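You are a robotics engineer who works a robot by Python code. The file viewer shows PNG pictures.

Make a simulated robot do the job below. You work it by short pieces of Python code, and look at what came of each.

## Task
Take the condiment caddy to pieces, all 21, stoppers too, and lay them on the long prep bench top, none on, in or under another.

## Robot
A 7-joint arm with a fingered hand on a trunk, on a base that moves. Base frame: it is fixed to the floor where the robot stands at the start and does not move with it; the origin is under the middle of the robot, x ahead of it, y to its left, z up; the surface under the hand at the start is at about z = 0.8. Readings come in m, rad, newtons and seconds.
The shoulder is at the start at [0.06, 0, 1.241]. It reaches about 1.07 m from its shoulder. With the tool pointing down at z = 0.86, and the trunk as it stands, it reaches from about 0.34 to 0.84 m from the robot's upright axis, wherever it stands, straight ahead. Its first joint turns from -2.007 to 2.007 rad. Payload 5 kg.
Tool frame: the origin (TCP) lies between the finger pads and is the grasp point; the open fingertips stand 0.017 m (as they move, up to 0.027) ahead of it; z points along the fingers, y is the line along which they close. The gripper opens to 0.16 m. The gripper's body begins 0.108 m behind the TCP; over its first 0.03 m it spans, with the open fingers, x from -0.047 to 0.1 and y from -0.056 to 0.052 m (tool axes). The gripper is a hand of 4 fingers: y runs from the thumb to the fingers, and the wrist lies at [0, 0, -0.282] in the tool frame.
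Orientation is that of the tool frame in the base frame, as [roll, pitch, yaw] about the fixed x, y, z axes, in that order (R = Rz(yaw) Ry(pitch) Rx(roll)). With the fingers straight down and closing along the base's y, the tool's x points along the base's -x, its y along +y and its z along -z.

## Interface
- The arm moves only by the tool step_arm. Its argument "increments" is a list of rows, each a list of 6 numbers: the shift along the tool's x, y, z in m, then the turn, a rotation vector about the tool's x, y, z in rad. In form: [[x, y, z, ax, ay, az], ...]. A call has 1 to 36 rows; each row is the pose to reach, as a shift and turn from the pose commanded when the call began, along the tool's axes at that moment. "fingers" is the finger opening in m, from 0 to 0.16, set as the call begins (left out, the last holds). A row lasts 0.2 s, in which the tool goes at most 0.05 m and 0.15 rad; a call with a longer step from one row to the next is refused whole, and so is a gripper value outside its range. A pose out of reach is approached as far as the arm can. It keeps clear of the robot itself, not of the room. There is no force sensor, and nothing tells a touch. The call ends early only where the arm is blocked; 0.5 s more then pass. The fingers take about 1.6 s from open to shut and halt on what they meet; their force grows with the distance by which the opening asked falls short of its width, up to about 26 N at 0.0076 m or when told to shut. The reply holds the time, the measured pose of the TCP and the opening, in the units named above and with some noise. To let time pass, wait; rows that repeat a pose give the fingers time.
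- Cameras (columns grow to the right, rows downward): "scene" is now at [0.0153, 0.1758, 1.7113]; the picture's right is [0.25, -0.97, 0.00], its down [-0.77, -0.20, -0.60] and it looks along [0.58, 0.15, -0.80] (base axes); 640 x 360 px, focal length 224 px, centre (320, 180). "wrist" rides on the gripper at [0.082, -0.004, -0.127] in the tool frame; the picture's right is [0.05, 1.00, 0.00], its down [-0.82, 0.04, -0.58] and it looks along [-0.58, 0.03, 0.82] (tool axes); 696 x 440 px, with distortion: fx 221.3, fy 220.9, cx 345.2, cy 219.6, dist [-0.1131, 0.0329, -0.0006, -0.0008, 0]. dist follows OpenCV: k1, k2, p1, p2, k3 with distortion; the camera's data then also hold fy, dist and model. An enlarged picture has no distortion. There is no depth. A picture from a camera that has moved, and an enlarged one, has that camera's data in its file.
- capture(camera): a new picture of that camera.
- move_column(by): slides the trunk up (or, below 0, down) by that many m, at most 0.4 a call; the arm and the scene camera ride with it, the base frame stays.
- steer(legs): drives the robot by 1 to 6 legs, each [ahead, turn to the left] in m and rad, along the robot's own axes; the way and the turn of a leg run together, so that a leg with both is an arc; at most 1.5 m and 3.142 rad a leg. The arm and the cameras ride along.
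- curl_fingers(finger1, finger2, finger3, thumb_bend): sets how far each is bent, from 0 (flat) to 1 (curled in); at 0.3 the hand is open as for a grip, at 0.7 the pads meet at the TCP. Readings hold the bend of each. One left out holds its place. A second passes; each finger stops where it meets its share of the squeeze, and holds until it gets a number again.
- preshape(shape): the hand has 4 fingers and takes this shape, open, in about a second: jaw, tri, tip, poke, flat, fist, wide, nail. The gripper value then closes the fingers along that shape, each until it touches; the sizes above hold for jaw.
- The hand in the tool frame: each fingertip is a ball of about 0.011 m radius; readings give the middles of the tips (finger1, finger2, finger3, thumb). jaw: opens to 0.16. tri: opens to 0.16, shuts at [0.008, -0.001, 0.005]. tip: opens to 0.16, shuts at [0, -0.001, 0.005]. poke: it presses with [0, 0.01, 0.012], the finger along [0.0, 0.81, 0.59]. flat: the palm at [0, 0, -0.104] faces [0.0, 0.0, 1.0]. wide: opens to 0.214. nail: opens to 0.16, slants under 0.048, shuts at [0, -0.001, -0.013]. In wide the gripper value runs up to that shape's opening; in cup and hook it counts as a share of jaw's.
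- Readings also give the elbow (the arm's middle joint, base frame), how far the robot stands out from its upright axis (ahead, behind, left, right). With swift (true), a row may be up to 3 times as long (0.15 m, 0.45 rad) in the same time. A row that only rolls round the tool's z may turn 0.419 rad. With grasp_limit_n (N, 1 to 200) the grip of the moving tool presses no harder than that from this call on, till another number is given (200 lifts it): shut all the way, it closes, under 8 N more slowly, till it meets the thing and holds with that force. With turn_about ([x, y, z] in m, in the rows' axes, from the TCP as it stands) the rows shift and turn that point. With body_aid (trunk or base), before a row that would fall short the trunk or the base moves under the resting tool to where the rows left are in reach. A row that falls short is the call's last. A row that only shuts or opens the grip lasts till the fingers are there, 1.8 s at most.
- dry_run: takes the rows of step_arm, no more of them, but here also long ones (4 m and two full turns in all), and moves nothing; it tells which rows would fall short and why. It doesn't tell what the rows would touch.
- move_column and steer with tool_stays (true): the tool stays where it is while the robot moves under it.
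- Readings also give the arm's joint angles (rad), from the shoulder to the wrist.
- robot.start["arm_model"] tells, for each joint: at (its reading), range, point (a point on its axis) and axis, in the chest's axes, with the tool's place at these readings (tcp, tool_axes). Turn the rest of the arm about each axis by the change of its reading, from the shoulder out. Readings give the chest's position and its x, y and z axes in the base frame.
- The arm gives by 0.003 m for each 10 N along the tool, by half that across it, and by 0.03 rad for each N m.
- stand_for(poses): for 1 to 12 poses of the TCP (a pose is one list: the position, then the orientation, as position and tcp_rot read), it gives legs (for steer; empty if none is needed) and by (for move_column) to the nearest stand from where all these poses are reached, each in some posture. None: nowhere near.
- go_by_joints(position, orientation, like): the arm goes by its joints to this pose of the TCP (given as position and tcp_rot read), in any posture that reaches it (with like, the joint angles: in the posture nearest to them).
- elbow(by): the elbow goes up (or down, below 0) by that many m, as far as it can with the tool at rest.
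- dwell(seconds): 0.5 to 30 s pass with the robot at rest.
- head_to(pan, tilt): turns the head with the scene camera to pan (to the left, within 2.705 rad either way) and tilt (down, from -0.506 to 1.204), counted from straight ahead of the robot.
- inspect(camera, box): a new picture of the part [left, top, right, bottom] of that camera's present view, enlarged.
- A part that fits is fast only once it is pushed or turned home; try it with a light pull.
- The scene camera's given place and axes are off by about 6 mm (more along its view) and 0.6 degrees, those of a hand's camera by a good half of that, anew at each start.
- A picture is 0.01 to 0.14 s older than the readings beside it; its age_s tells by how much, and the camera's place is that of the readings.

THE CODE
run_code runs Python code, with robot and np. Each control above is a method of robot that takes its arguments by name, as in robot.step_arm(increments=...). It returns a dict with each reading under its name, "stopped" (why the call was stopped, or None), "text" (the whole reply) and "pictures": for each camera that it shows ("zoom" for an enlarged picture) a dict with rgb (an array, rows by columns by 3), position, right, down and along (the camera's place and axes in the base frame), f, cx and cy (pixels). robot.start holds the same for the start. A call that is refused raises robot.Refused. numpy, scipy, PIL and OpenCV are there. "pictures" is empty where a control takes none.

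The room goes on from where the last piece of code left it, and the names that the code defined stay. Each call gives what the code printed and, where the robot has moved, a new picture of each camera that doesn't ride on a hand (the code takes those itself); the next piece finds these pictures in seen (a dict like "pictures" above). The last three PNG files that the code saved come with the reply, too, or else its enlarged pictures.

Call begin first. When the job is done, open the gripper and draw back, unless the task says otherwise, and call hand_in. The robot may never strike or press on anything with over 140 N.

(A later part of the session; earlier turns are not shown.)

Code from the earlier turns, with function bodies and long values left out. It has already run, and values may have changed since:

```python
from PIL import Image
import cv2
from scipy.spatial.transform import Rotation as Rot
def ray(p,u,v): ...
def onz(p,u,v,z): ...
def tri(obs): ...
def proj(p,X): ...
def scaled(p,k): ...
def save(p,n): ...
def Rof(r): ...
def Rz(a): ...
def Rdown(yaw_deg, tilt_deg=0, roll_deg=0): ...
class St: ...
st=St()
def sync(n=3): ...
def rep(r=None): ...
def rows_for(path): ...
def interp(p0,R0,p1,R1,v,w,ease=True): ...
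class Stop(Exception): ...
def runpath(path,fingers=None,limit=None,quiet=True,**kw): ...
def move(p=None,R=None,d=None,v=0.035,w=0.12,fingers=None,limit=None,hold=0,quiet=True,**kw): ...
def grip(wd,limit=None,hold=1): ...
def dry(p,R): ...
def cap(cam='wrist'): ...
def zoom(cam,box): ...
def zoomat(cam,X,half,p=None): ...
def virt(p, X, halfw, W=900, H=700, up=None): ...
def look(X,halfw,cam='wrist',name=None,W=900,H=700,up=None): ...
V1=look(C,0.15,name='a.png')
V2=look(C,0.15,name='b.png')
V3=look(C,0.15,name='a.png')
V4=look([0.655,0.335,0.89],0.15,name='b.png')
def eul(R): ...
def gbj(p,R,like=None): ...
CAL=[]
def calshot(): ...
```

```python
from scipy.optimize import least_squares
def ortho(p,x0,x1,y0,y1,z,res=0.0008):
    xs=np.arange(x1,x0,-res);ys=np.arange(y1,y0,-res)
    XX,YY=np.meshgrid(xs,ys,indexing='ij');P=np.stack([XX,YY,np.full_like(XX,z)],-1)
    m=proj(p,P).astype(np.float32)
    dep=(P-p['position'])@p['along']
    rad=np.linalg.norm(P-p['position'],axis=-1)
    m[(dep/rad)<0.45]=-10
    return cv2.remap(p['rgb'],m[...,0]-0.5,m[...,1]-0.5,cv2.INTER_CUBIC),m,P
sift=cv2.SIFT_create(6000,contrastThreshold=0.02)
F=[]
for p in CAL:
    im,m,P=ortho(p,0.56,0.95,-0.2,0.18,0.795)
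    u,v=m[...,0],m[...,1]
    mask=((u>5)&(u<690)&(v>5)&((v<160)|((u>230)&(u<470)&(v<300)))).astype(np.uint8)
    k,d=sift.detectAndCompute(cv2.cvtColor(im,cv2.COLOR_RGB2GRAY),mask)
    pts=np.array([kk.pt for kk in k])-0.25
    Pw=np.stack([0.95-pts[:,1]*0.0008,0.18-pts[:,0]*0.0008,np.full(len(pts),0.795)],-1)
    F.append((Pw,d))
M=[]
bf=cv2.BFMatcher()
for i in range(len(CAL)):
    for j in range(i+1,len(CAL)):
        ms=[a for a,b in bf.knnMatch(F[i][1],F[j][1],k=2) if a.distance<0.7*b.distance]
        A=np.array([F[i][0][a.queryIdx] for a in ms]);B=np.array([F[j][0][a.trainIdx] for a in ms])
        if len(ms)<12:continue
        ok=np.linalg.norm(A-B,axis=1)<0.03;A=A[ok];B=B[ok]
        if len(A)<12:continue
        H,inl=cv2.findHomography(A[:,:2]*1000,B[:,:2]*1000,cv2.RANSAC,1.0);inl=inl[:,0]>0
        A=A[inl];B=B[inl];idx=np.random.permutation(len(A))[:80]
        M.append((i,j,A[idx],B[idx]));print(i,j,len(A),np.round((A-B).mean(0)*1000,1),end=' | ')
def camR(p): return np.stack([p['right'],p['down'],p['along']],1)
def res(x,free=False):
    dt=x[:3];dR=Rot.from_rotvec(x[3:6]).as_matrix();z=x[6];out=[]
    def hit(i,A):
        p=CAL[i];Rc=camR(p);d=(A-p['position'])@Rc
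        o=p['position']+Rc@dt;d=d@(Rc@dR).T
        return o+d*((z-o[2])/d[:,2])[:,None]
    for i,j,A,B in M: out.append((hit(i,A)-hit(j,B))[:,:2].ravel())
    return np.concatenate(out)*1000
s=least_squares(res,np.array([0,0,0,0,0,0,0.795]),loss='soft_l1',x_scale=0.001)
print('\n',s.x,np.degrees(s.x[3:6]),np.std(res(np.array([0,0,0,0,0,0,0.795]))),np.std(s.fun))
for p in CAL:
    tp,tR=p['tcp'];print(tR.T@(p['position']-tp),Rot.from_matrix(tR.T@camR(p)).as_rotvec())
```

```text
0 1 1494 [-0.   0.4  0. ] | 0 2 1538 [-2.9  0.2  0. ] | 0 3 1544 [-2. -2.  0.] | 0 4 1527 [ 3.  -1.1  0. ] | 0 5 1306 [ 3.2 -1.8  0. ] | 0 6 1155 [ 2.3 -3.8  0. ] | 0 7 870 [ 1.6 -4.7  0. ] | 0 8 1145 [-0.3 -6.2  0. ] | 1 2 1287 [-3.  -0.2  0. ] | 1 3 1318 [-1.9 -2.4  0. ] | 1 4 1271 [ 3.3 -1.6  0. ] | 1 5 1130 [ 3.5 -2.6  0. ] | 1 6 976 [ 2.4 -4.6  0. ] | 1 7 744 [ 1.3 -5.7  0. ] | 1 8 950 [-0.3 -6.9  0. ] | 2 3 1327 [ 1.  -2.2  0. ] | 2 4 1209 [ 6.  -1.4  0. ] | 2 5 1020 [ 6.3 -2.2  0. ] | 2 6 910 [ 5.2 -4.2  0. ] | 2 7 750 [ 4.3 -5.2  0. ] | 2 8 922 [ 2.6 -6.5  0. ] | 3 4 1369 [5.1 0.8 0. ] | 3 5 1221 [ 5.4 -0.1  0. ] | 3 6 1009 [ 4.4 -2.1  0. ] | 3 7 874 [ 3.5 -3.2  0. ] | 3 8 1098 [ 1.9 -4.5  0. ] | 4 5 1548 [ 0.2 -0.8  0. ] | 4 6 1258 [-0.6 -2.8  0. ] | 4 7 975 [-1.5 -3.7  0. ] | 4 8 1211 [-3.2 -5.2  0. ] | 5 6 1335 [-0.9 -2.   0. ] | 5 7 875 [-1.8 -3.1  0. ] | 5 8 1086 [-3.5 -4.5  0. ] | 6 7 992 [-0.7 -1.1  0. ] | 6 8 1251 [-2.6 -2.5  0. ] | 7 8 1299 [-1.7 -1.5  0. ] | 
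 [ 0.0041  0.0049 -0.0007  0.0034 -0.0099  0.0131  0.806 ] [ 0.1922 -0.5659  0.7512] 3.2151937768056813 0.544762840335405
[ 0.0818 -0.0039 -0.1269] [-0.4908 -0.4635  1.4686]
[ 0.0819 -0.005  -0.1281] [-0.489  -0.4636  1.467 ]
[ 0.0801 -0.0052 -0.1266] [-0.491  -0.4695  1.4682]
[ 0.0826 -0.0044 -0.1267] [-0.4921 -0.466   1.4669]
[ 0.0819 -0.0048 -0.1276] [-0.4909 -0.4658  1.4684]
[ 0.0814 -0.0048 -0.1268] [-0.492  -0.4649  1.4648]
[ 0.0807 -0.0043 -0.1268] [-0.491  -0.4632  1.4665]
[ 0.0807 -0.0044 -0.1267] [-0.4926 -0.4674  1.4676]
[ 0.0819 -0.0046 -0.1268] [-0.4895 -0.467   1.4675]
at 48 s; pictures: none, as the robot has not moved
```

```python
move([0.72,-0.02,1.0],Rdown(-80),w=0.14)
for pos,yaw,tilt,roll in [([0.72,-0.02,0.93],-80,30,0),([0.72,-0.02,0.93],-80,-20,0),([0.74,-0.02,0.95],-80,0,-25),([0.74,-0.02,0.95],10,0,25),([0.74,-0.02,0.95],10,0,-25),([0.76,-0.02,0.90],10,30,0),([0.62,-0.02,0.93],10,-20,0)]:
    t=dry(pos,Rdown(yaw,tilt,roll))
    if not t.startswith('every'):print('skip',t[:150]);continue
    move(pos,Rdown(yaw,tilt,roll),w=0.14);calshot()
move([0.66,0.0,1.02],Rdown(10))
def build():
    global F,M
    F=[];M=[]
    for p in CAL:
        im,m,P=ortho(p,0.56,0.95,-0.2,0.18,0.803)
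        u,v=m[...,0],m[...,1]
        mask=((u>5)&(u<690)&(v>5)&((v<160)|((u>230)&(u<470)&(v<300)))).astype(np.uint8)
        k,d=sift.detectAndCompute(cv2.cvtColor(im,cv2.COLOR_RGB2GRAY),mask)
        pts=np.array([kk.pt for kk in k])-0.25
        F.append((np.stack([0.95-pts[:,1]*0.0008,0.18-pts[:,0]*0.0008,np.full(len(pts),0.803)],-1),d))
    for i in range(len(CAL)):
        for j in range(i+1,len(CAL)):
            ms=[a for a,b in bf.knnMatch(F[i][1],F[j][1],k=2) if a.distance<0.7*b.distance]
            if len(ms)<30:continue
            A=np.array([F[i][0][a.queryIdx] for a in ms]);B=np.array([F[j][0][a.trainIdx] for a in ms])
            ok=np.linalg.norm(A-B,axis=1)<0.03;A=A[ok];B=B[ok]
            if len(A)<30:continue
            H,inl=cv2.findHomography(A[:,:2]*1000,B[:,:2]*1000,cv2.RANSAC,1.0);inl=inl[:,0]>0
            A=A[inl];B=B[inl];idx=np.random.permutation(len(A))[:40]
            M.append((i,j,A[idx],B[idx]))
build()
s=least_squares(res,np.array([0,0,0,0,0,0,0.803]),loss='soft_l1',x_scale=0.001)
print(len(M),s.x,np.degrees(s.x[3:6]),np.std(s.fun))
def res2(x):
    n=len(CAL);dt=x[:3];dR=Rot.from_rotvec(x[3:6]).as_matrix();z=x[6];e=x[7:].reshape(n,6);out=[]
    Os=[];Rs=[]
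    for i,p in enumerate(CAL):
        Rc=camR(p);Os.append(p['position']+Rc@dt+e[i,:3]);Rs.append(Rot.from_rotvec(e[i,3:]).as_matrix()@Rc@dR@Rc.T)
    def hit(i,A):
        d=(A-CAL[i]['position'])@Rs[i].T;o=Os[i]
        return o+d*((z-o[2])/d[:,2])[:,None]
    for i,j,A,B in M: out.append((hit(i,A)-hit(j,B))[:,:2].ravel()*1000/0.3/3)
    out.append(e[:,:3].ravel()/0.0005);out.append(e[:,3:].ravel()/0.001)
    return np.concatenate(out)
s2=least_squares(res2,np.concatenate([s.x,np.zeros(6*len(CAL))]),x_scale=0.001,max_nfev=12)
print(s2.x[:7],np.degrees(s2.x[3:6]),np.std(s2.fun)*0.9)
e=s2.x[7:].reshape(-1,6);print(np.round(e*1000,1))
```

```text
t=53 pos [ 0.7207 -0.0187  0.9301] err mm [0.7 1.3 0.1] rot err deg [ 0.   0.1 -0.1] w 0.214 stopped None
[-0.33, 0.846, -0.431, 1.78, -0.543, 0.709, 0.148]
t=56 pos [ 0.7201 -0.0204  0.9305] err mm [ 0.1 -0.4  0.5] rot err deg [-0.2 -0.1  0.1] w 0.214 stopped None
[0.583, 0.853, 0.234, 1.602, -0.08, 0.997, -0.817]
t=58 pos [ 0.7384 -0.0202  0.9505] err mm [-1.6 -0.2  0.5] rot err deg [ 0.3 -0.   0.1] w 0.214 stopped None
[0.201, 1.054, -0.024, 1.126, -0.569, 1.663, -0.696]
t=62 pos [ 0.7398 -0.0198  0.9494] err mm [-0.2  0.2 -0.6] rot err deg [-0.2  0.  -0.1] w 0.214 stopped None
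[0.85, 0.983, 0.623, 1.491, -0.447, 1.131, -2.21]
t=64 pos [ 0.7408 -0.0198  0.9509] err mm [0.8 0.2 0.9] rot err deg [0.1 0.3 0.2] w 0.214 stopped None
[0.12, 0.766, 0.091, 1.719, -0.981, 0.911, -1.304]
t=67 pos [ 0.7596 -0.0206  0.9002] err mm [-0.4 -0.6  0.2] rot err deg [ 0.4 -0.1  0.2] w 0.214 stopped None
[0.326, 0.752, -0.003, 2.025, -0.85, -0.25, -0.894]
t=70 pos [ 0.6188 -0.0187  0.93  ] err mm [-1.2  1.3  0. ] rot err deg [ 0.2 -0.1  0.2] w 0.214 stopped None
[0.691, 0.88, 0.616, 1.749, -0.955, 1.276, -1.705]
120 [ 0.0027  0.0014  0.0041  0.0029  0.0003 -0.0001  0.8008] [ 0.166   0.0158 -0.0029] 0.7666084196996364
[ 0.0031  0.0023  0.0038  0.0049 -0.001  -0.0011  0.8013] [ 0.2795 -0.0597 -0.0648] 0.19178636955229678
[[ 0.3 -0.2 -0.2 -0.8  0.1  1.9]
 [ 0.1  0.3  0.  -0.7 -0.3  0.8]
 [-0.6  0.1 -0.6 -0.4  0.5  1.5]
 [ 0.4  0.1 -0.1 -0.3  0.5 -2.2]
 [ 0.5 -0.3 -0.8 -0.1 -0.5  0.4]
 [-0.3 -0.3  0.2 -0.3 -0.6 -1. ]
 [ 0.2  0.3  0.4  0.   0.4 -0.8]
 [ 0.6  0.1  0.9  0.7 -0.9 -0.1]
 [-0.1 -0.8 -0.3 -0.8  0.2  0.1]
 [-0.4  0.   0.4 -0.5 -0.7 -0.2]
 [-0.3 -0.  -0.1  0.5  0.8  1.1]
 [ 0.1  0.1 -0.   0.1  0.9  0. ]
 [-0.8  0.8  0.1  0.8 -1.  -0.2]
 [ 0.4 -0.2  1.  -0.3 -0.6 -1.1]
 [-0.3 -0.4 -0.2  0.6  0.2  0.8]
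 [ 0.3  0.3 -0.7  0.5  0.2 -0.7]]
at 71 s; pictures: scene
```

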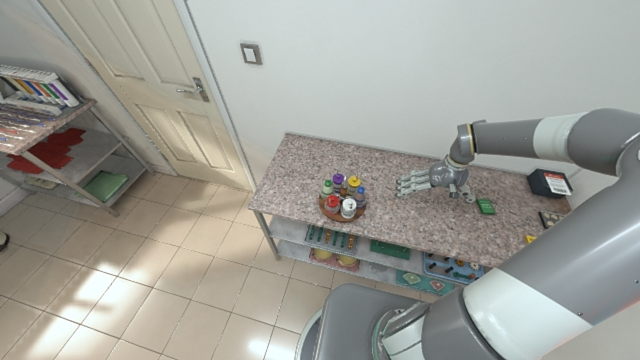

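```python
DT=s2.x[:3].copy();DR=Rot.from_rotvec(s2.x[3:6]).as_matrix();ZT=0.801
p0=CAL[0]
def fixcam(p):
    q=dict(p);Rc=camR(p);q['position']=np.array(p['position'])+Rc@DT;R2=Rc@DR
    q['right'],q['down'],q['along']=R2[:,0],R2[:,1],R2[:,2];return q
def fixvirt(v):
    Rc=camR(v['src']);W_=Rc@DR@Rc.T;q=dict(v);q['position']=v['position']+Rc@DT
    for k in('right','down','along'):q[k]=W_@v[k]
    return q
V1,V2,V3,V4=[fixvirt(v) for v in (V1,V2,V3,V4)]
def cap(cam='wrist'):
    p=robot.capture(camera=cam)['pictures'][cam];return fixcam(p) if cam=='wrist' else p
def zoom(cam,box):
    p=robot.inspect(camera=cam,box=[int(round(b)) for b in box])['pictures']['zoom'];return fixcam(p) if cam=='wrist' else p
P={}
for n,o in {
 'green tip':[(V1,214,204),(V2,215,447),(V3,201,394),(V4,244,200)],
 'blue tip':[(V1,771,214),(V2,788,356),(V3,769,297),(V4,731,203)],
 'purple knob':[(V1,373,137),(V2,329,196),(V3,324,175),(V4,382,260)],
 'yellow knob':[(V1,603,141),(V2,587,155),(V3,573,135),(V4,584,261)],
 'red knob':[(V1,343,484),(V3,390,610),(V4,343,389)],
 'white knob':[(V1,632,490),(V3,656,567),(V4,633,390)],
 'purple spoon':[(V1,344,54),(V2,275,130),(V3,272,103),(V4,360,200)],
 'yellow spoon':[(V1,636,58),(V2,620,71),(V3,600,46),(V4,606,201)],
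 'red spoon':[(V1,290,510),(V4,291,341)],
 'white spoon':[(V1,690,519),(V4,689,342)],
 'purple lid':[(V1,376,172),(V2,337,203),(V3,332,192),(V4,382,305)],
 'yellow lid':[(V1,600,176),(V2,581,163),(V3,569,153)],
 'red lid':[(V1,347,517),(V3,396,606),(V4,345,452)],
 'white lid':[(V1,626,523),(V3,648,566),(V4,631,453)],
 'green cap':[(V1,224,249),(V2,227,443),(V3,214,399),(V4,247,256)],
 'blue cap':[(V1,759,255),(V2,769,355),(V3,757,308),(V4,727,257)],
 }.items():
    P[n],e=tri(o);print(n,P[n],e)
def size(v,X,px): return px/v['f']*((np.array(X)-v['position'])@v['along'])
print('lid d',size(V3,P['red lid'],190),size(V4,P['red lid'],217),'knob d',size(V4,P['red knob'],61),'pot d',size(V4,P['red lid'],200),'cap d',size(V4,P['green cap'],100),'spoon w',size(V4,P['purple spoon'],18),'bottle',size(V4,P['green cap'],160))
```

```text
green tip [0.6327 0.397  0.9424] [0.0, 0.0009, 0.0006, 0.0004]
blue tip [0.6561 0.2535 0.9424] [0.0005, 0.0007, 0.0022, 0.0011]
purple knob [0.7011 0.3725 0.9068] [0.0008, 0.0004, 0.0011, 0.0003]
yellow knob [0.7125 0.2991 0.9072] [0.0004, 0.0005, 0.0013, 0.0006]
red knob [0.5769 0.3518 0.9062] [0.0007, 0.0011, 0.0005]
white knob [0.5885 0.2786 0.9068] [0.0005, 0.0014, 0.0009]
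purple spoon [0.7158 0.3843 0.926 ] [0.0007, 0.0004, 0.001, 0.0001]
yellow spoon [0.7312 0.2928 0.9261] [0.0003, 0.0006, 0.0013, 0.0005]
red spoon [0.5581 0.3578 0.9254] [0.0001, 0.0001]
white spoon [0.5728 0.2658 0.9262] [0.0002, 0.0002]
purple lid [0.7016 0.3726 0.8895] [0.0006, 0.0007, 0.0011, 0.0002]
yellow lid [0.7134 0.2988 0.8899] [0.0008, 0.0005, 0.0013]
red lid [0.5764 0.3518 0.8884] [0.0005, 0.001, 0.0006]
white lid [0.588  0.278  0.8893] [0.0007, 0.0015, 0.0008]
green cap [0.6326 0.3977 0.9248] [0.0007, 0.0006, 0.0013, 0.0002]
blue cap [0.6564 0.2528 0.9258] [0.0005, 0.0005, 0.0016, 0.0007]
lid d 0.05547420469922947 0.05720267520013126 knob d 0.015758582722724134 pot d 0.05272135963145738 cap d 0.030906778662770834 spoon w 0.006837375170639415 bottle 0.049450845860433336
at 71 s; pictures: none, as the robot has not moved
```

```python
CC=np.mean([P[k][:2] for k in P if 'knob' in k],0);print(CC)
move([0.55,0.22,1.15],Rdown(10,50))
ims=[]
for shp,wd in [('tip',0.16),('tip',0.04),('tip',0.016),('nail',0.04),('nail',0.016),('tri',0.04)]:
    st.r=robot.preshape(shape=shp);grip(wd,hold=2)
    print(shp,wd,st.r['gripper_width'],st.r['bend'],st.r['fingertips'])
    q=look(st.p-0.06*st.R[:,2],0.16,cam='scene',W=500,H=400);ims.append(q['rgb'])
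Image.fromarray(np.vstack([np.hstack(ims[:3]),np.hstack(ims[3:])])).save('a.png')
```

```text
[0.6447 0.3255]
PROBLEM time: 73.3
position: [0.5802, 0.157, 1.1151]
tcp_rot: [-3.139, 0.621, -2.967]
gripper_width: 0.214
shape: wide
bend: [0.08, 0.08, 0.08, 0.0]
fingertips: [[0.0294, 0.1185, -0.0122], [0.0, 0.1193, -0.012], [-0.0299, 0.119, -0.0123], [-0.0005, -0.1203, -0.0157]]
joint angles: [0.812, -0.143, 0.97, 2.56, 0.113, 0.058, -1.522]
elbow: [0.1479, 0.072, 1.6256]
out of reach, approached as far as the arm can: row 7 (row 7: joint 4 at its end (1 is at the shoulder); short by 0.009 m and 0.035 rad)
joints allow a turn about the tool's z of: [5.76, -2.618]
trunk travel left (down, up): [-0.85, 0.14]
robot x, y, heading: [0.0967, 0.019, 0.173]
stands out: [0.535, 0.302, 0.345, 0.345]
chest position: [0.0966, 0.0174, 1.2415]
chest axes: [[0.985, 0.1728, -0.0001], [-0.1728, 0.985, 0.0001], [0.0001, 0.0, 1.0]]
head pan, tilt: [0.248, 0.925]
t=73 pos [0.5802 0.157  1.1151] err mm [ 30.2 -63.  -34.9] rot err deg [-2.6 14.2 -0.1] w 0.214 stopped None
Traceback (most recent call last):
  File "code13", line 3, in <module>
    move([0.55,0.22,1.15],Rdown(10,50))
    ~~~~^^^^^^^^^^^^^^^^^^^^^^^^^^^^^^^
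  File "code4", line 51, in move
    return runpath(path,fingers,limit,quiet,**kw)
  File "code4", line 43, in runpath
    raise Stop(r['stopped'])
Stop: None
at 73 s; pictures: scene
```

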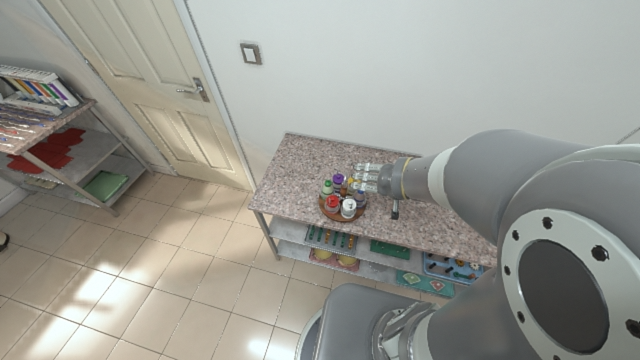

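```python
sync(1)
def runpath(path,fingers=None,limit=None,quiet=True,check=True,**kw):
    first=True
    while path:
        seg,path=path[:36],path[36:]
        a=dict(increments=[[float(x) for x in row] for row in rows_for(seg)],**kw)
        if check and np.abs(a['increments']).max()>0.012:
            t=robot.dry_run(increments=a['increments'])['text']
            if not t.startswith('every'): raise Stop('DRY: '+t)
        if first and fingers is not None:a['fingers']=float(fingers)
        if first and limit is not None:a['grasp_limit_n']=limit
        first=False
        r=robot.step_arm(**a);st.r=r
        st.p,st.R=seg[-1][0].copy(),seg[-1][1].copy()
        e=np.linalg.norm(np.array(r['position'])-st.p)
        if r['stopped'] or e>0.012:
            print('PROBLEM',r['text']);rep(r)
            st.p=np.array(r['position']);st.R=Rof(r)
            raise Stop(r['stopped'])
    if not quiet:rep()
    return st.r
move([0.55,0.22,1.22],Rdown(10,-20))
ims=[]
for shp,wd in [('tip',0.16),('tip',0.04),('tip',0.016),('nail',0.04),('nail',0.016),('tri',0.04)]:
    st.r=robot.preshape(shape=shp);grip(wd,hold=2)
    print(shp,wd,st.r['gripper_width'],st.r['bend'],st.r['fingertips'])
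    q=look(st.p-0.06*st.R[:,2],0.16,cam='scene',W=500,H=400);ims.append(q['rgb'])
Image.fromarray(np.vstack([np.hstack(ims[:3]),np.hstack(ims[3:])])).save('a.png')
```

```text
tip 0.16 0.1599 [0.02, 0.3, 0.02, 0.3] [[0.0296, 0.125, -0.0143], [0.0003, 0.0914, 0.0057], [-0.0303, 0.1246, -0.0148], [-0.0001, -0.0933, 0.0045]]
tip 0.04 0.0388 [0.01, 0.61, 0.01, 0.6] [[0.0296, 0.125, -0.0143], [-0.0005, 0.0291, 0.0062], [-0.0303, 0.1246, -0.0148], [0.0001, -0.0328, 0.0037]]
tip 0.016 0.0166 [0.06, 0.67, 0.05, 0.66] [[0.0306, 0.1182, -0.0094], [0.0004, 0.0178, 0.0054], [-0.0298, 0.119, -0.0094], [-0.0003, -0.0214, 0.0043]]
nail 0.04 0.0397 [0.03, 0.64, 0.06, 0.5] [[0.0305, 0.1217, -0.0138], [0.0002, 0.0311, -0.0115], [-0.0297, 0.1183, -0.0088], [0.0004, -0.0326, -0.0138]]
nail 0.016 0.0158 [0.06, 0.71, 0.01, 0.56] [[0.0297, 0.1178, -0.0089], [0.0003, 0.018, -0.0118], [-0.0297, 0.1253, -0.0146], [0.0009, -0.0216, -0.0138]]
tri 0.04 0.0397 [0.6, 0.6, 0.01, 0.6] [[0.0299, 0.0309, 0.0055], [-0.0006, 0.0303, 0.0057], [-0.0297, 0.1253, -0.0146], [0.0006, -0.0338, 0.0046]]
at 99 s; pictures: scene, a.png
```

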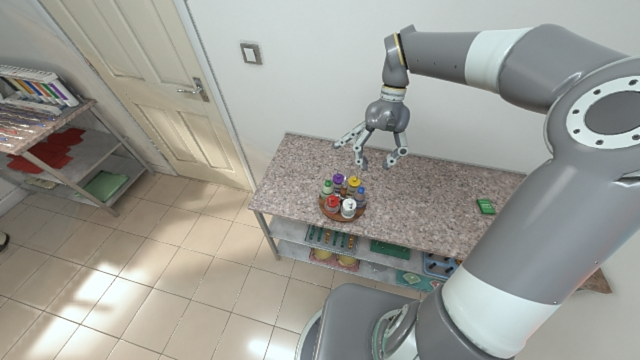

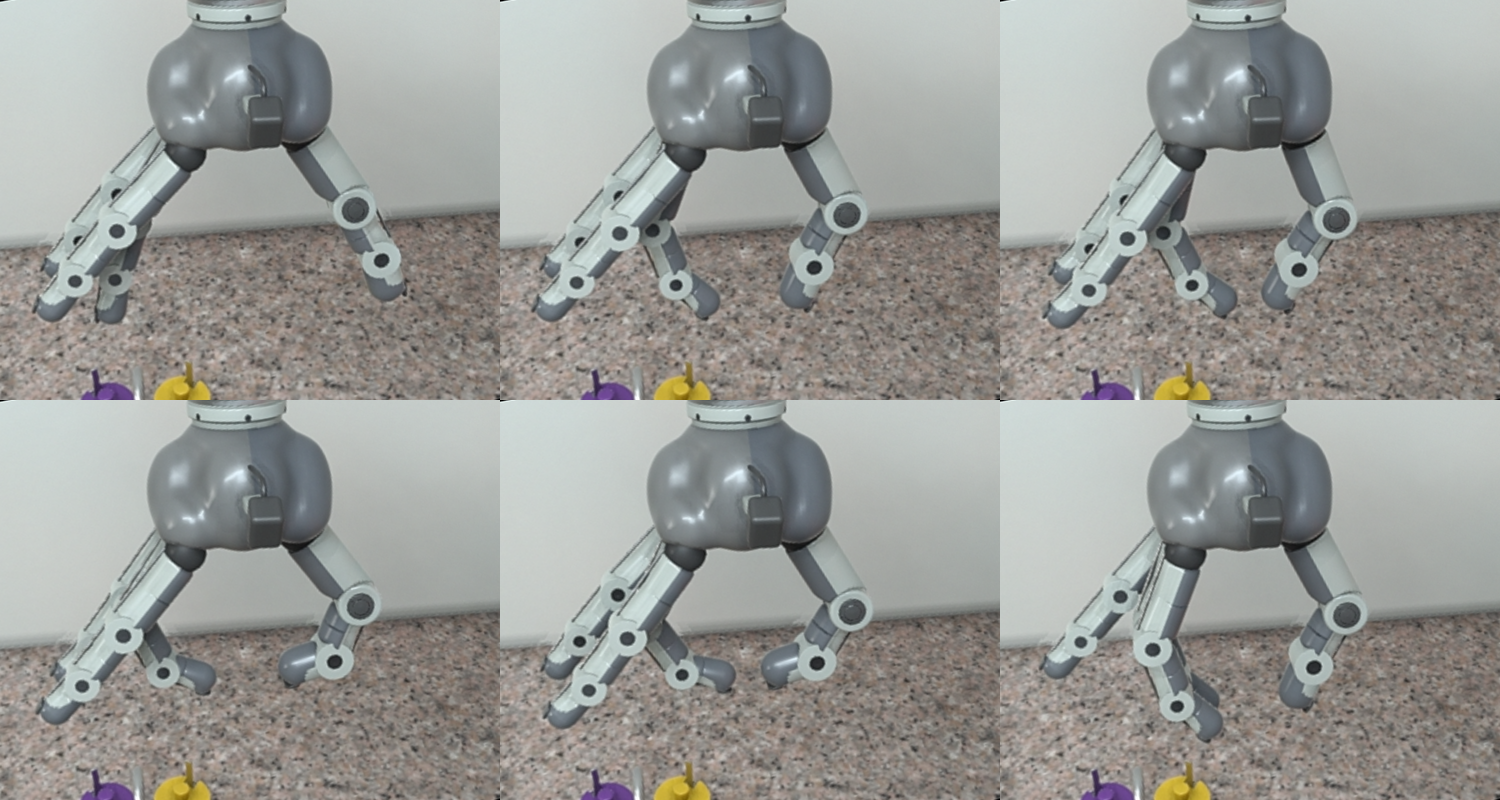

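```python
st.r=robot.preshape(shape='wide')
move([0.62,0.10,1.10],Rdown(60,10))
move([0.61,0.13,0.96],Rdown(75,40),hold=2,quiet=False)
print(st.r['joint angles'])
V5=look([*CC,0.91],0.15,name='a.png')
V6=look(P['blue cap'],0.04,name='b.png')
V7=look([*CC,0.95],0.06,name='c.png')
```

```text
t=105 pos [0.6122 0.1311 0.9576] err mm [ 2.2  1.1 -2.4] rot err deg [ 0.1 -0.2 -0.3] w 0.2114 stopped None
[1.312, 1.124, 1.126, 2.213, -0.857, 0.44, -2.628]
at 105 s; pictures: scene, a.png, b.png, c.png
```

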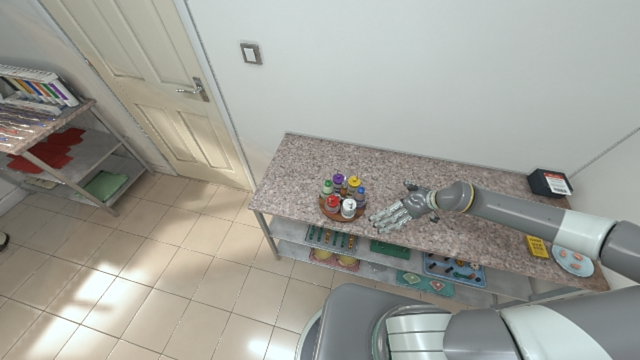

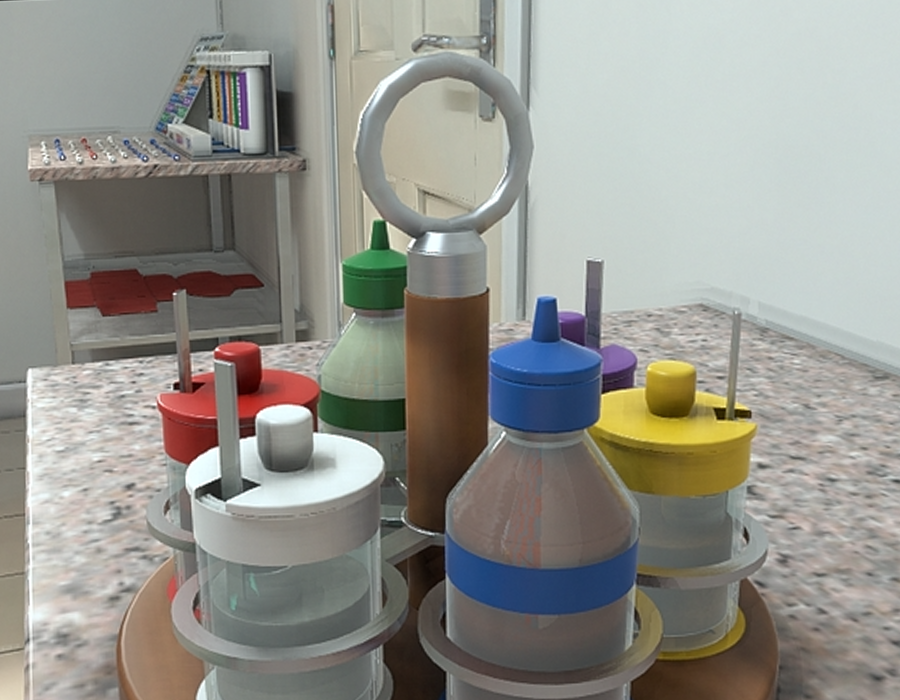

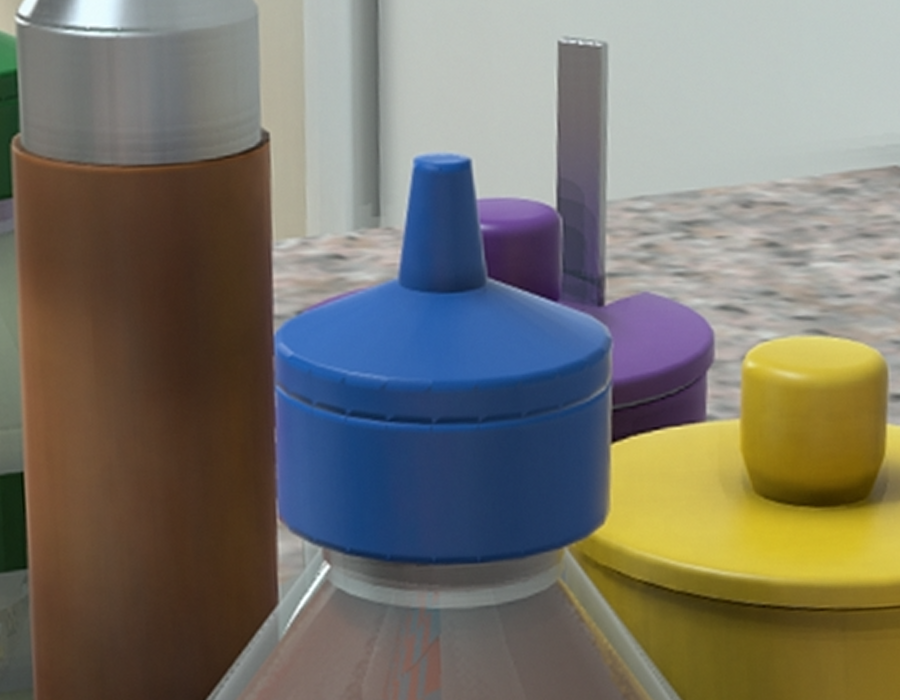

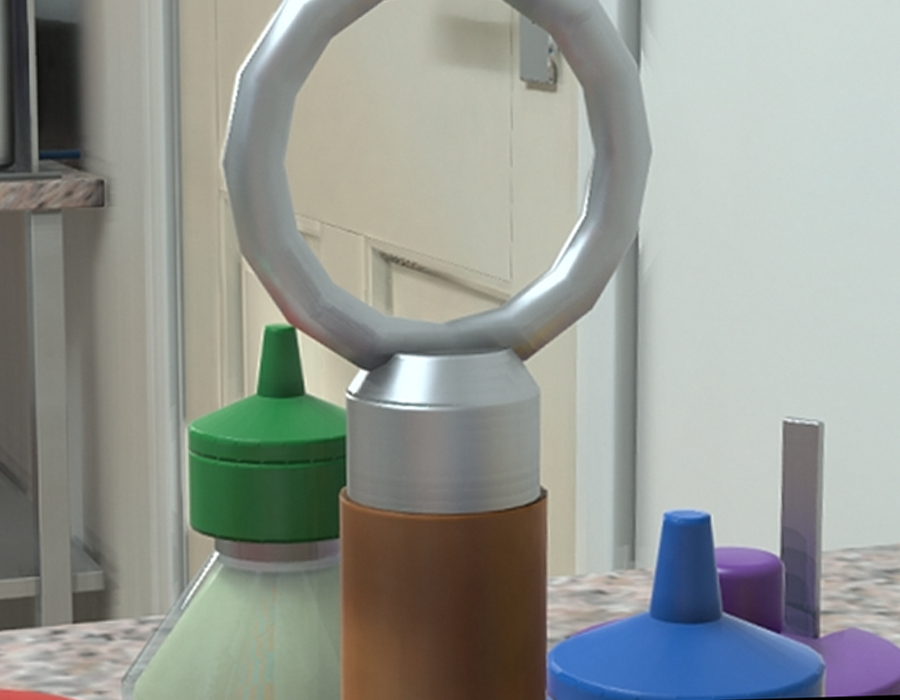

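```python
def onaxis(v,u,vv,xy):
    o,d=ray(v,u,vv);t=((np.array(xy)-o[:2])@d[:2])/(d[:2]@d[:2]);X=o+t*d;return X
print('hub bottom',tri([(V7,443,492),(V4,486,240),(V5,447,289),(V1,491,241)]))
print('hub shoulder',tri([(V7,443,391),(V4,487,193),(V5,448,246)]))
print('ring top',onaxis(V5,446,54,CC),'ring ctr',onaxis(V5,445,146,CC),'sleeve bottom',onaxis(V5,446,520,CC),onaxis(V4,484,483,CC))
print('hub d',size(V7,[*CC,0.935],193),'sleeve d',size(V7,[*CC,0.925],207),'ring d',size(V5,[*CC,0.975],177))
print('blue: cap rim top, skirt bottom',onaxis(V6,443,338,P['blue cap'][:2]),onaxis(V6,443,510,P['blue cap'][:2]),size(V6,P['blue cap'],335))
print('white lid edge',onaxis(V5,284,467,P['white knob'][:2]),'knob top',onaxis(V5,284,413,P['white knob'][:2]))
print('base rim',onz(V3,790,420,0.815),onz(V3,450,112,0.815),onz(V3,192,360,0.815))
move([0.61,0.13,1.10],Rdown(40,10))
st.r=robot.preshape(shape='tip');grip(0.06)
move([*CC,1.08],Rdown(9.4),hold=2,quiet=False)
print(st.r['joint angles'])
print(dry([*CC,0.945],Rdown(-170)))
p=cap();save(scaled(p,1.5),'a.png')
```

```text
hub bottom (array([0.6436, 0.3246, 0.9309]), [0.0, 0.0001, 0.0001, 0.0001])
hub shoulder (array([0.6438, 0.3246, 0.945 ]), [0.0004, 0.0002, 0.0002])
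ring top [0.6435 0.3258 1.005 ] ring ctr [0.6432 0.3258 0.977 ] sleeve bottom [0.6434 0.3258 0.8484] [0.6449 0.3244 0.8477]
hub d 0.02591079008058827 sleeve d 0.02791721542903085 ring d 0.0560669576149326
blue: cap rim top, skirt bottom [0.6558 0.253  0.9269] [0.6558 0.253  0.9108] 0.029777777777777778
white lid edge [0.5868 0.2787 0.8913] knob top [0.5875 0.2787 0.9075]
base rim [0.637  0.2146 0.815 ] [0.7578 0.3396 0.815 ] [0.6604 0.4373 0.815 ]
t=114 pos [0.6463 0.3251 1.0793] err mm [ 1.6 -0.4 -0.7] rot err deg [ 0.2 -0.  -0.1] w 0.0606 stopped None
[0.183, 0.658, 0.77, 1.656, -0.852, 1.222, -1.148]
every row is in reach
fingertips at the last pose, as now bent (base frame): [[0.698, 0.209, 0.958], [0.654, 0.287, 0.937], [0.638, 0.2, 0.957], [0.639, 0.368, 0.939]]
at 114 s; pictures: scene, a.png
```

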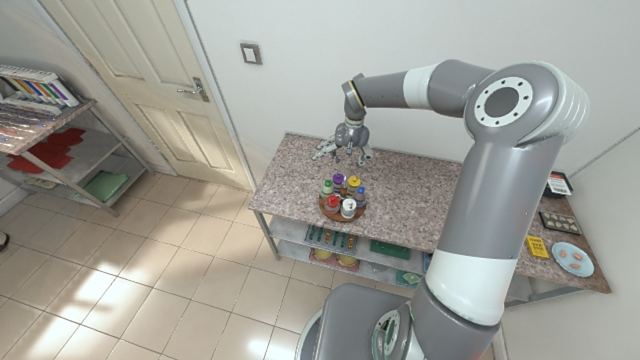

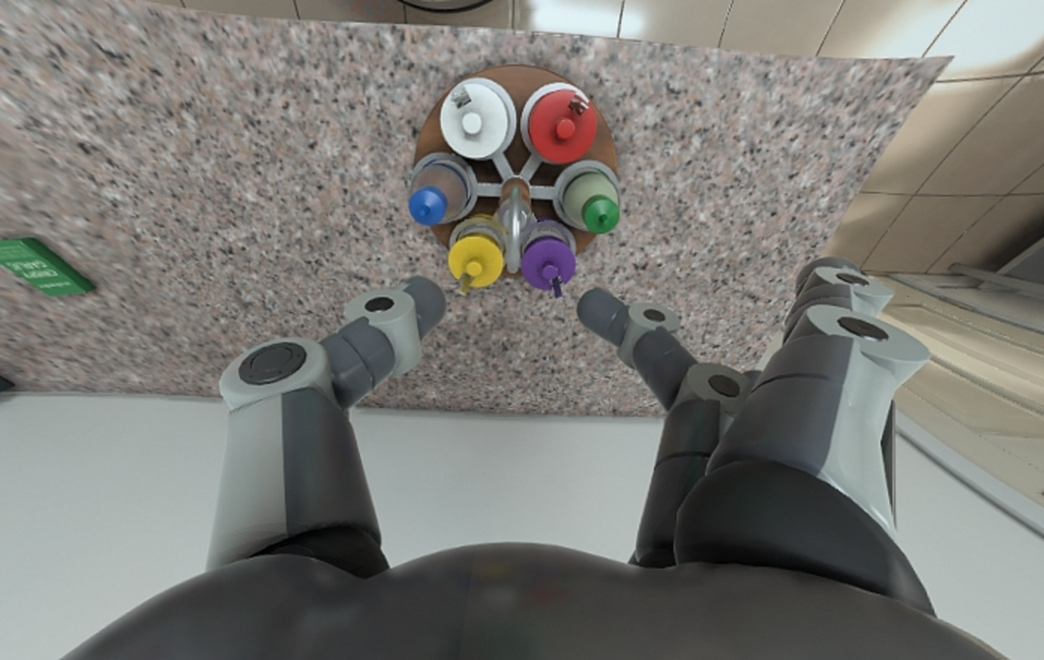

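```python
CC=np.array([0.6437,0.3247])
PIN=np.array([0,-0.0018,0.005])
def tcp_for(X,R,off=PIN): return np.array(X,float)-R@off
def blend(k=0.5):
    st.r=robot.dwell(seconds=0.5);st.p=st.p+k*(np.array(st.r['position'])-st.p)
    a=Rot.from_matrix(Rof(st.r)@st.R.T).as_rotvec();st.R=Rot.from_rotvec(k*a).as_matrix()@st.R
def yawof(R): return np.degrees(np.arctan2(-R[0,1],R[1,1]))
def turnpath(X,yaw0,yaw1,dz=0,step=8,off=PIN,X1=None,tilt=0):
    n=max(1,int(np.ceil(abs(yaw1-yaw0)/step)));out=[]
    X=np.array(X,float);X1=X+[0,0,dz] if X1 is None else np.array(X1,float)
    for i in range(1,n+1):
        R=Rdown(yaw0+(yaw1-yaw0)*i/n,tilt);out.append((tcp_for(X+(X1-X)*i/n,R,off),R))
    return out
def run_chunks(path,n=20,**kw):
    while path:
        runpath(path[:n],**kw);path=path[n:];kw.pop('fingers',None)
def mark(q,pts,rad=None,col=(255,0,255)):
    im=q['rgb'].copy()
    for X in pts:
        u,v=proj(q,X)
        if rad: cv2.circle(im,(int(u),int(v)),int(rad*q['f']/((np.array(X)-q['position'])@q['along'])),col,1)
        cv2.drawMarker(im,(int(u),int(v)),col,cv2.MARKER_CROSS,10,1)
    return dict(q,rgb=im)
def tips(): return [np.array(st.r['position'])+Rof(st.r)@np.array(t) for t in st.r['fingertips']]
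def pinchview(name,halfw=0.06,pts=(),W=900,H=700):
    X=st.p+st.R@PIN;q=look(X,halfw,W=W,H=H,up=-st.R[:,2])
    t=tips();m=mark(mark(q,[t[1],t[3]],0.011,(0,255,255)),pts)
    if name:save(m,name)
    return q
grip(0.042)
run_chunks(turnpath([*CC,1.06],9.4,-170.6))
blend();R=Rdown(-170.6)
move(tcp_for([*CC,0.975],R),R,v=0.02);blend();rep()
q=pinchview('a.png',0.08,[[*CC,0.938]])
print(st.r['joint angles'])
```

```text
t=123 pos [0.6453 0.3231 0.9809] err mm [0.7 0.1 0.4] rot err deg [-0.2 -0.  -0. ] w 0.0416 stopped None
[-0.262, 0.675, 0.147, 1.71, -0.374, 0.894, 1.82]
at 123 s; pictures: scene, a.png
```

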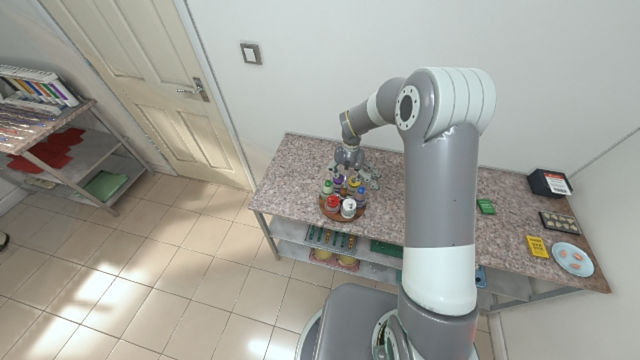

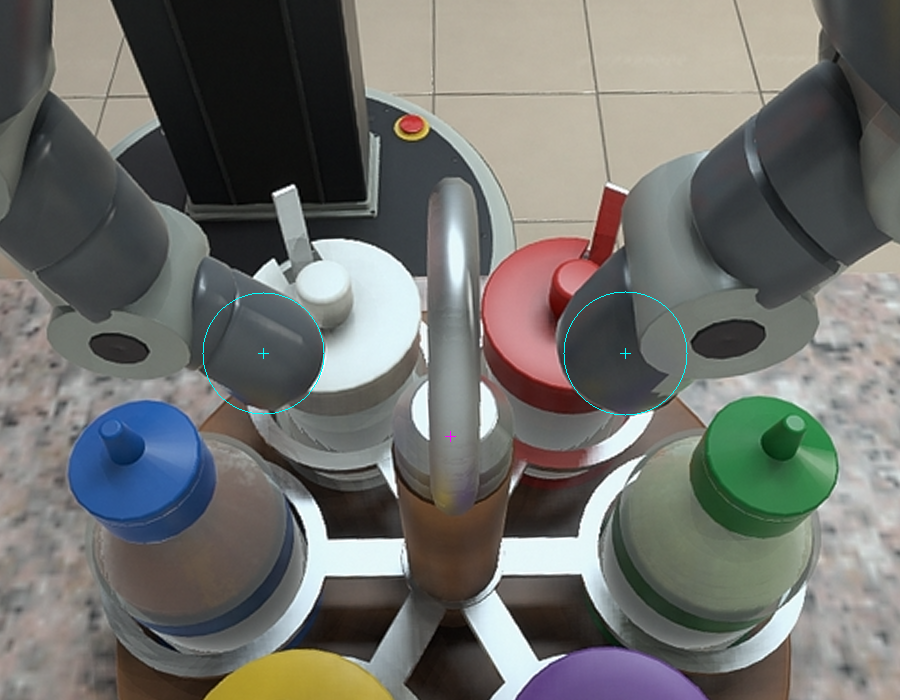

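```python
move(tcp_for([*CC,0.9385],R),R,v=0.012);blend(0.3)
w=grip(0.0,limit=6,hold=3);print('w',w,st.r['fingertips'])
def side(X,halfw=0.1,W=600,H=500): return look(X,halfw,cam='scene',W=W,H=H)
qa=look([*CC,0.92],0.07,W=600,H=500);sa=side([*CC,0.89],0.14)
move(d=[0,0,0.005],v=0.002,hold=2,quiet=False)
qb=look([*CC,0.92],0.07,W=600,H=500);sb=side([*CC,0.89],0.14)
def grid(ims,name,cols=2):
    ims=[i['rgb'] if isinstance(i,dict) else i for i in ims]
    while len(ims)%cols:ims.append(np.zeros_like(ims[0]))
    Image.fromarray(np.vstack([np.hstack(ims[i:i+cols]) for i in range(0,len(ims),cols)])).save(name)
grid([qa,qb,sa,sb],'a.png');print(st.r['fingertips'])
```

```text
w 0.0223 [[0.0299, 0.1101, -0.004], [0.0, 0.02, 0.0064], [-0.0303, 0.1119, -0.0052], [-0.0001, -0.0252, 0.0038]]
t=129 pos [0.6452 0.323  0.9437] err mm [ 0.6 -0.1 -4.4] rot err deg [ 0.1  0.1 -0. ] w 0.0211 stopped None
[[0.0294, 0.0957, 0.0045], [-0.0003, 0.0195, 0.0058], [-0.0293, 0.0957, 0.0041], [-0.0001, -0.0256, 0.0033]]
at 129 s; pictures: scene, a.png
```

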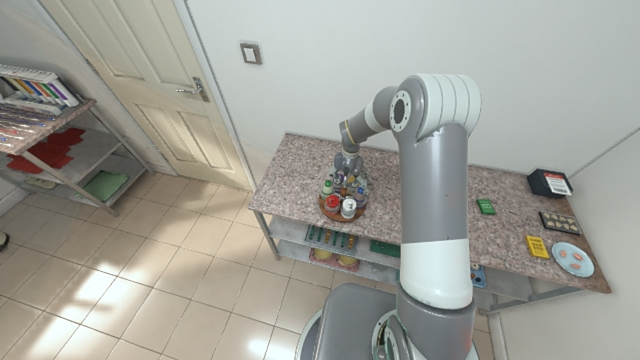

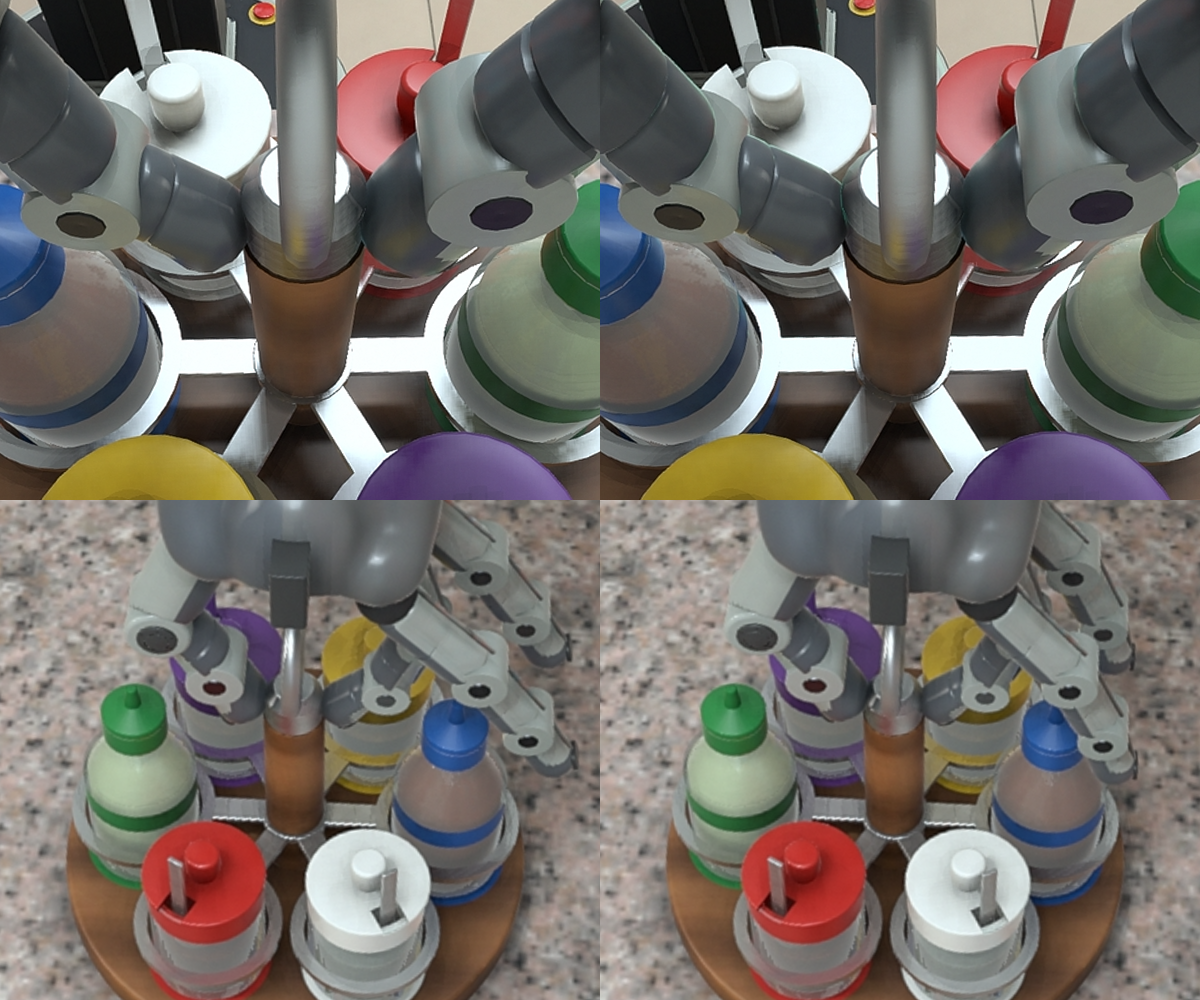

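```python
move(d=[0,0,-0.005],v=0.003,hold=1,quiet=False);print(st.r['bend'],st.r['fingertips'])
r=robot.curl_fingers(finger1=0,finger3=0);print(r['text'])
for i in range(4):
    r=robot.dwell(seconds=1);print(r['bend'],r['gripper_width'],r['fingertips'])
```

```text
t=130 pos [0.6458 0.3238 0.9435] err mm [1.2 0.7 0.4] rot err deg [ 0.2  0.1 -0. ] w 0.022 stopped None
[0.27, 0.66, 0.26, 0.64] [[0.0294, 0.0957, 0.0045], [-0.0003, 0.0195, 0.0058], [-0.0293, 0.0957, 0.0041], [-0.0001, -0.0256, 0.0033]]
time: 130.8
position: [0.6458, 0.3238, 0.9435]
tcp_rot: [-3.137, 0.001, 0.163]
gripper_width: 0.1212
shape: fingers
bend: [0.17, 0.66, 0.16, 0.63]
fingertips: [[0.03, 0.1065, -0.0029], [-0.0003, 0.0195, 0.0058], [-0.0292, 0.1079, -0.0022], [-0.0003, -0.0264, 0.0043]]
joint angles: [-0.262, 0.742, 0.138, 1.709, -0.349, 0.813, 1.838]
elbow: [0.4155, 0.1541, 1.4996]
trunk travel left (down, up): [-0.85, 0.14]
robot x, y, heading: [0.0966, 0.019, 0.175]
stands out: [0.7, 0.302, 0.345, 0.345]
chest position: [0.0965, 0.0177, 1.2414]
chest axes: [[0.985, 0.1728, -0.0001], [-0.1728, 0.985, -0.0003], [0.0, 0.0003, 1.0]]
head pan, tilt: [0.248, 0.925]
[0.16, 0.66, 0.16, 0.63] 0.1219 [[0.0297, 0.1079, -0.0022], [-0.0003, 0.0195, 0.0058], [-0.0301, 0.1093, -0.0024], [-0.0003, -0.0264, 0.0043]]
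[0.16, 0.66, 0.16, 0.63] 0.1219 [[0.0297, 0.1079, -0.0022], [-0.0003, 0.0195, 0.0058], [-0.0301, 0.1093, -0.0024], [-0.0003, -0.0264, 0.0043]]
[0.16, 0.66, 0.16, 0.63] 0.1219 [[0.0297, 0.1079, -0.0022], [-0.0003, 0.0195, 0.0058], [-0.0301, 0.1093, -0.0024], [-0.0003, -0.0264, 0.0043]]
[0.16, 0.66, 0.16, 0.63] 0.1219 [[0.0297, 0.1079, -0.0022], [-0.0003, 0.0195, 0.0058], [-0.0301, 0.1093, -0.0024], [-0.0003, -0.0264, 0.0043]]
at 135 s; pictures: scene
```

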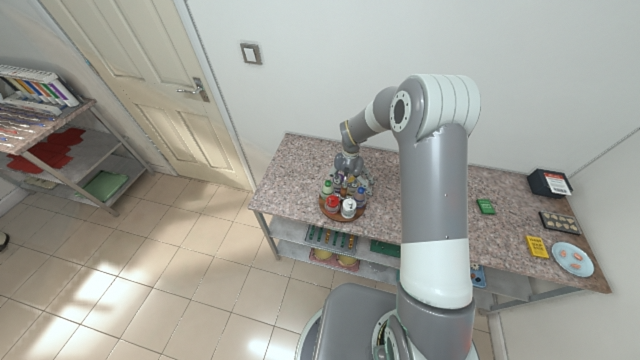

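```python
def hand(): print('shape',st.r['shape'],'w',st.r['gripper_width'],'bend',st.r['bend'],'tips',st.r['fingertips'])
grip(0.0,limit=200,hold=4);hand()
for i in range(3):
    st.r=robot.dwell(seconds=1);hand()
rep()
q=pinchview('a.png',0.07,[[*CC,0.938]])
```

```text
shape tip w 0.0219 bend [0.26, 0.67, 0.24, 0.63] tips [[0.03, 0.0966, 0.0027], [-0.0002, 0.0165, 0.0053], [-0.0296, 0.0995, 0.0038], [0.0, -0.0236, 0.0026]]
shape tip w 0.0219 bend [0.27, 0.67, 0.24, 0.63] tips [[0.0301, 0.0951, 0.0039], [-0.0002, 0.0165, 0.0053], [-0.0302, 0.0987, 0.0028], [0.0, -0.0236, 0.0026]]
shape tip w 0.0219 bend [0.27, 0.67, 0.24, 0.63] tips [[0.0301, 0.0951, 0.0039], [-0.0002, 0.0165, 0.0053], [-0.0302, 0.0987, 0.0028], [0.0, -0.0236, 0.0026]]
shape tip w 0.0219 bend [0.27, 0.67, 0.24, 0.63] tips [[0.0301, 0.0951, 0.0039], [-0.0002, 0.0165, 0.0053], [-0.0302, 0.0987, 0.0028], [0.0, -0.0236, 0.0026]]
t=139 pos [0.6472 0.3236 0.9412] err mm [ 2.6  0.5 -1.9] rot err deg [0.2 0.  0.1] w 0.0219 stopped None
at 139 s; pictures: scene, a.png
```

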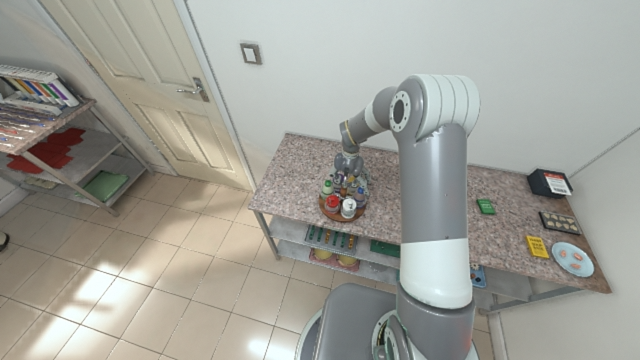

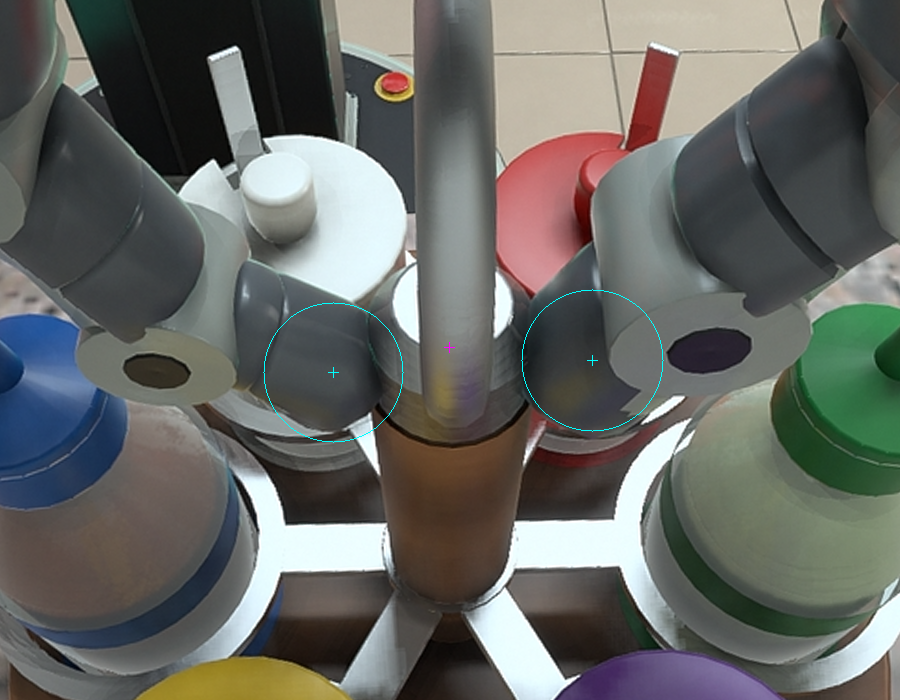

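```python
grip(0.016,hold=4);hand()
for i in range(2):
    st.r=robot.dwell(seconds=1);hand()
rep()
```

```text
shape tip w 0.0215 bend [0.27, 0.67, 0.27, 0.63] tips [[0.0302, 0.094, 0.0054], [-0.0002, 0.0165, 0.0053], [-0.0303, 0.0939, 0.0048], [0.0001, -0.0257, 0.0034]]
shape tip w 0.0215 bend [0.27, 0.67, 0.27, 0.63] tips [[0.0302, 0.094, 0.0054], [-0.0002, 0.0165, 0.0053], [-0.0303, 0.0939, 0.0048], [0.0001, -0.0257, 0.0034]]
shape tip w 0.0215 bend [0.27, 0.67, 0.27, 0.63] tips [[0.0302, 0.094, 0.0054], [-0.0002, 0.0165, 0.0053], [-0.0303, 0.0939, 0.0048], [0.0001, -0.0257, 0.0034]]
t=142 pos [0.6471 0.3235 0.9414] err mm [ 2.5  0.4 -1.7] rot err deg [0.2 0.1 0.1] w 0.0215 stopped None
at 142 s; pictures: scene
```

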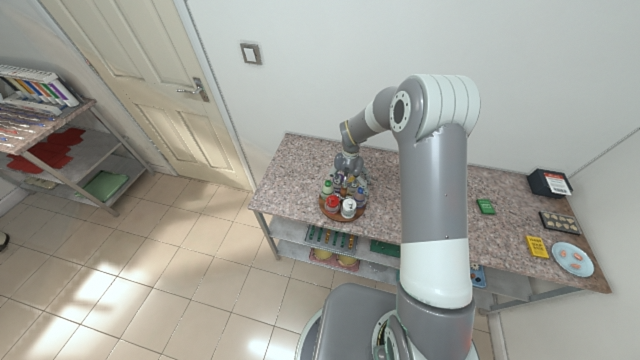

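```python
st.r=robot.curl_fingers(finger1=0,finger3=0);st.r=robot.dwell(seconds=1);hand()
Xh=st.p+st.R@PIN;print(Xh)
qa=look([*CC,0.92],0.1,W=600,H=500);sa=side([*CC,0.89],0.14)
runpath(turnpath(Xh,-170.6,-145.6,step=4));st.r=robot.dwell(seconds=0.5);rep();hand()
qb=look([*CC,0.92],0.1,W=600,H=500);sb=side([*CC,0.89],0.14)
grid([qa,qb,sa,sb],'a.png')
```

```text
shape fingers w 0.1379 bend [0.02, 0.67, 0.01, 0.63] tips [[0.0294, 0.1241, -0.0146], [-0.0001, 0.018, 0.0055], [-0.0305, 0.1252, -0.0167], [0.0001, -0.0257, 0.0034]]
[0.6443 0.3249 0.9381]
t=146 pos [0.6465 0.323  0.9422] err mm [ 1.2 -0.4 -0.9] rot err deg [ 0.1 -0.1 -0.6] w 0.1372 stopped None
shape fingers w 0.1372 bend [0.02, 0.67, 0.01, 0.64] tips [[0.0294, 0.1241, -0.0146], [0.0007, 0.0171, 0.0047], [-0.0305, 0.1252, -0.0167], [0.0, -0.0239, 0.0043]]
at 147 s; pictures: scene, a.png
```

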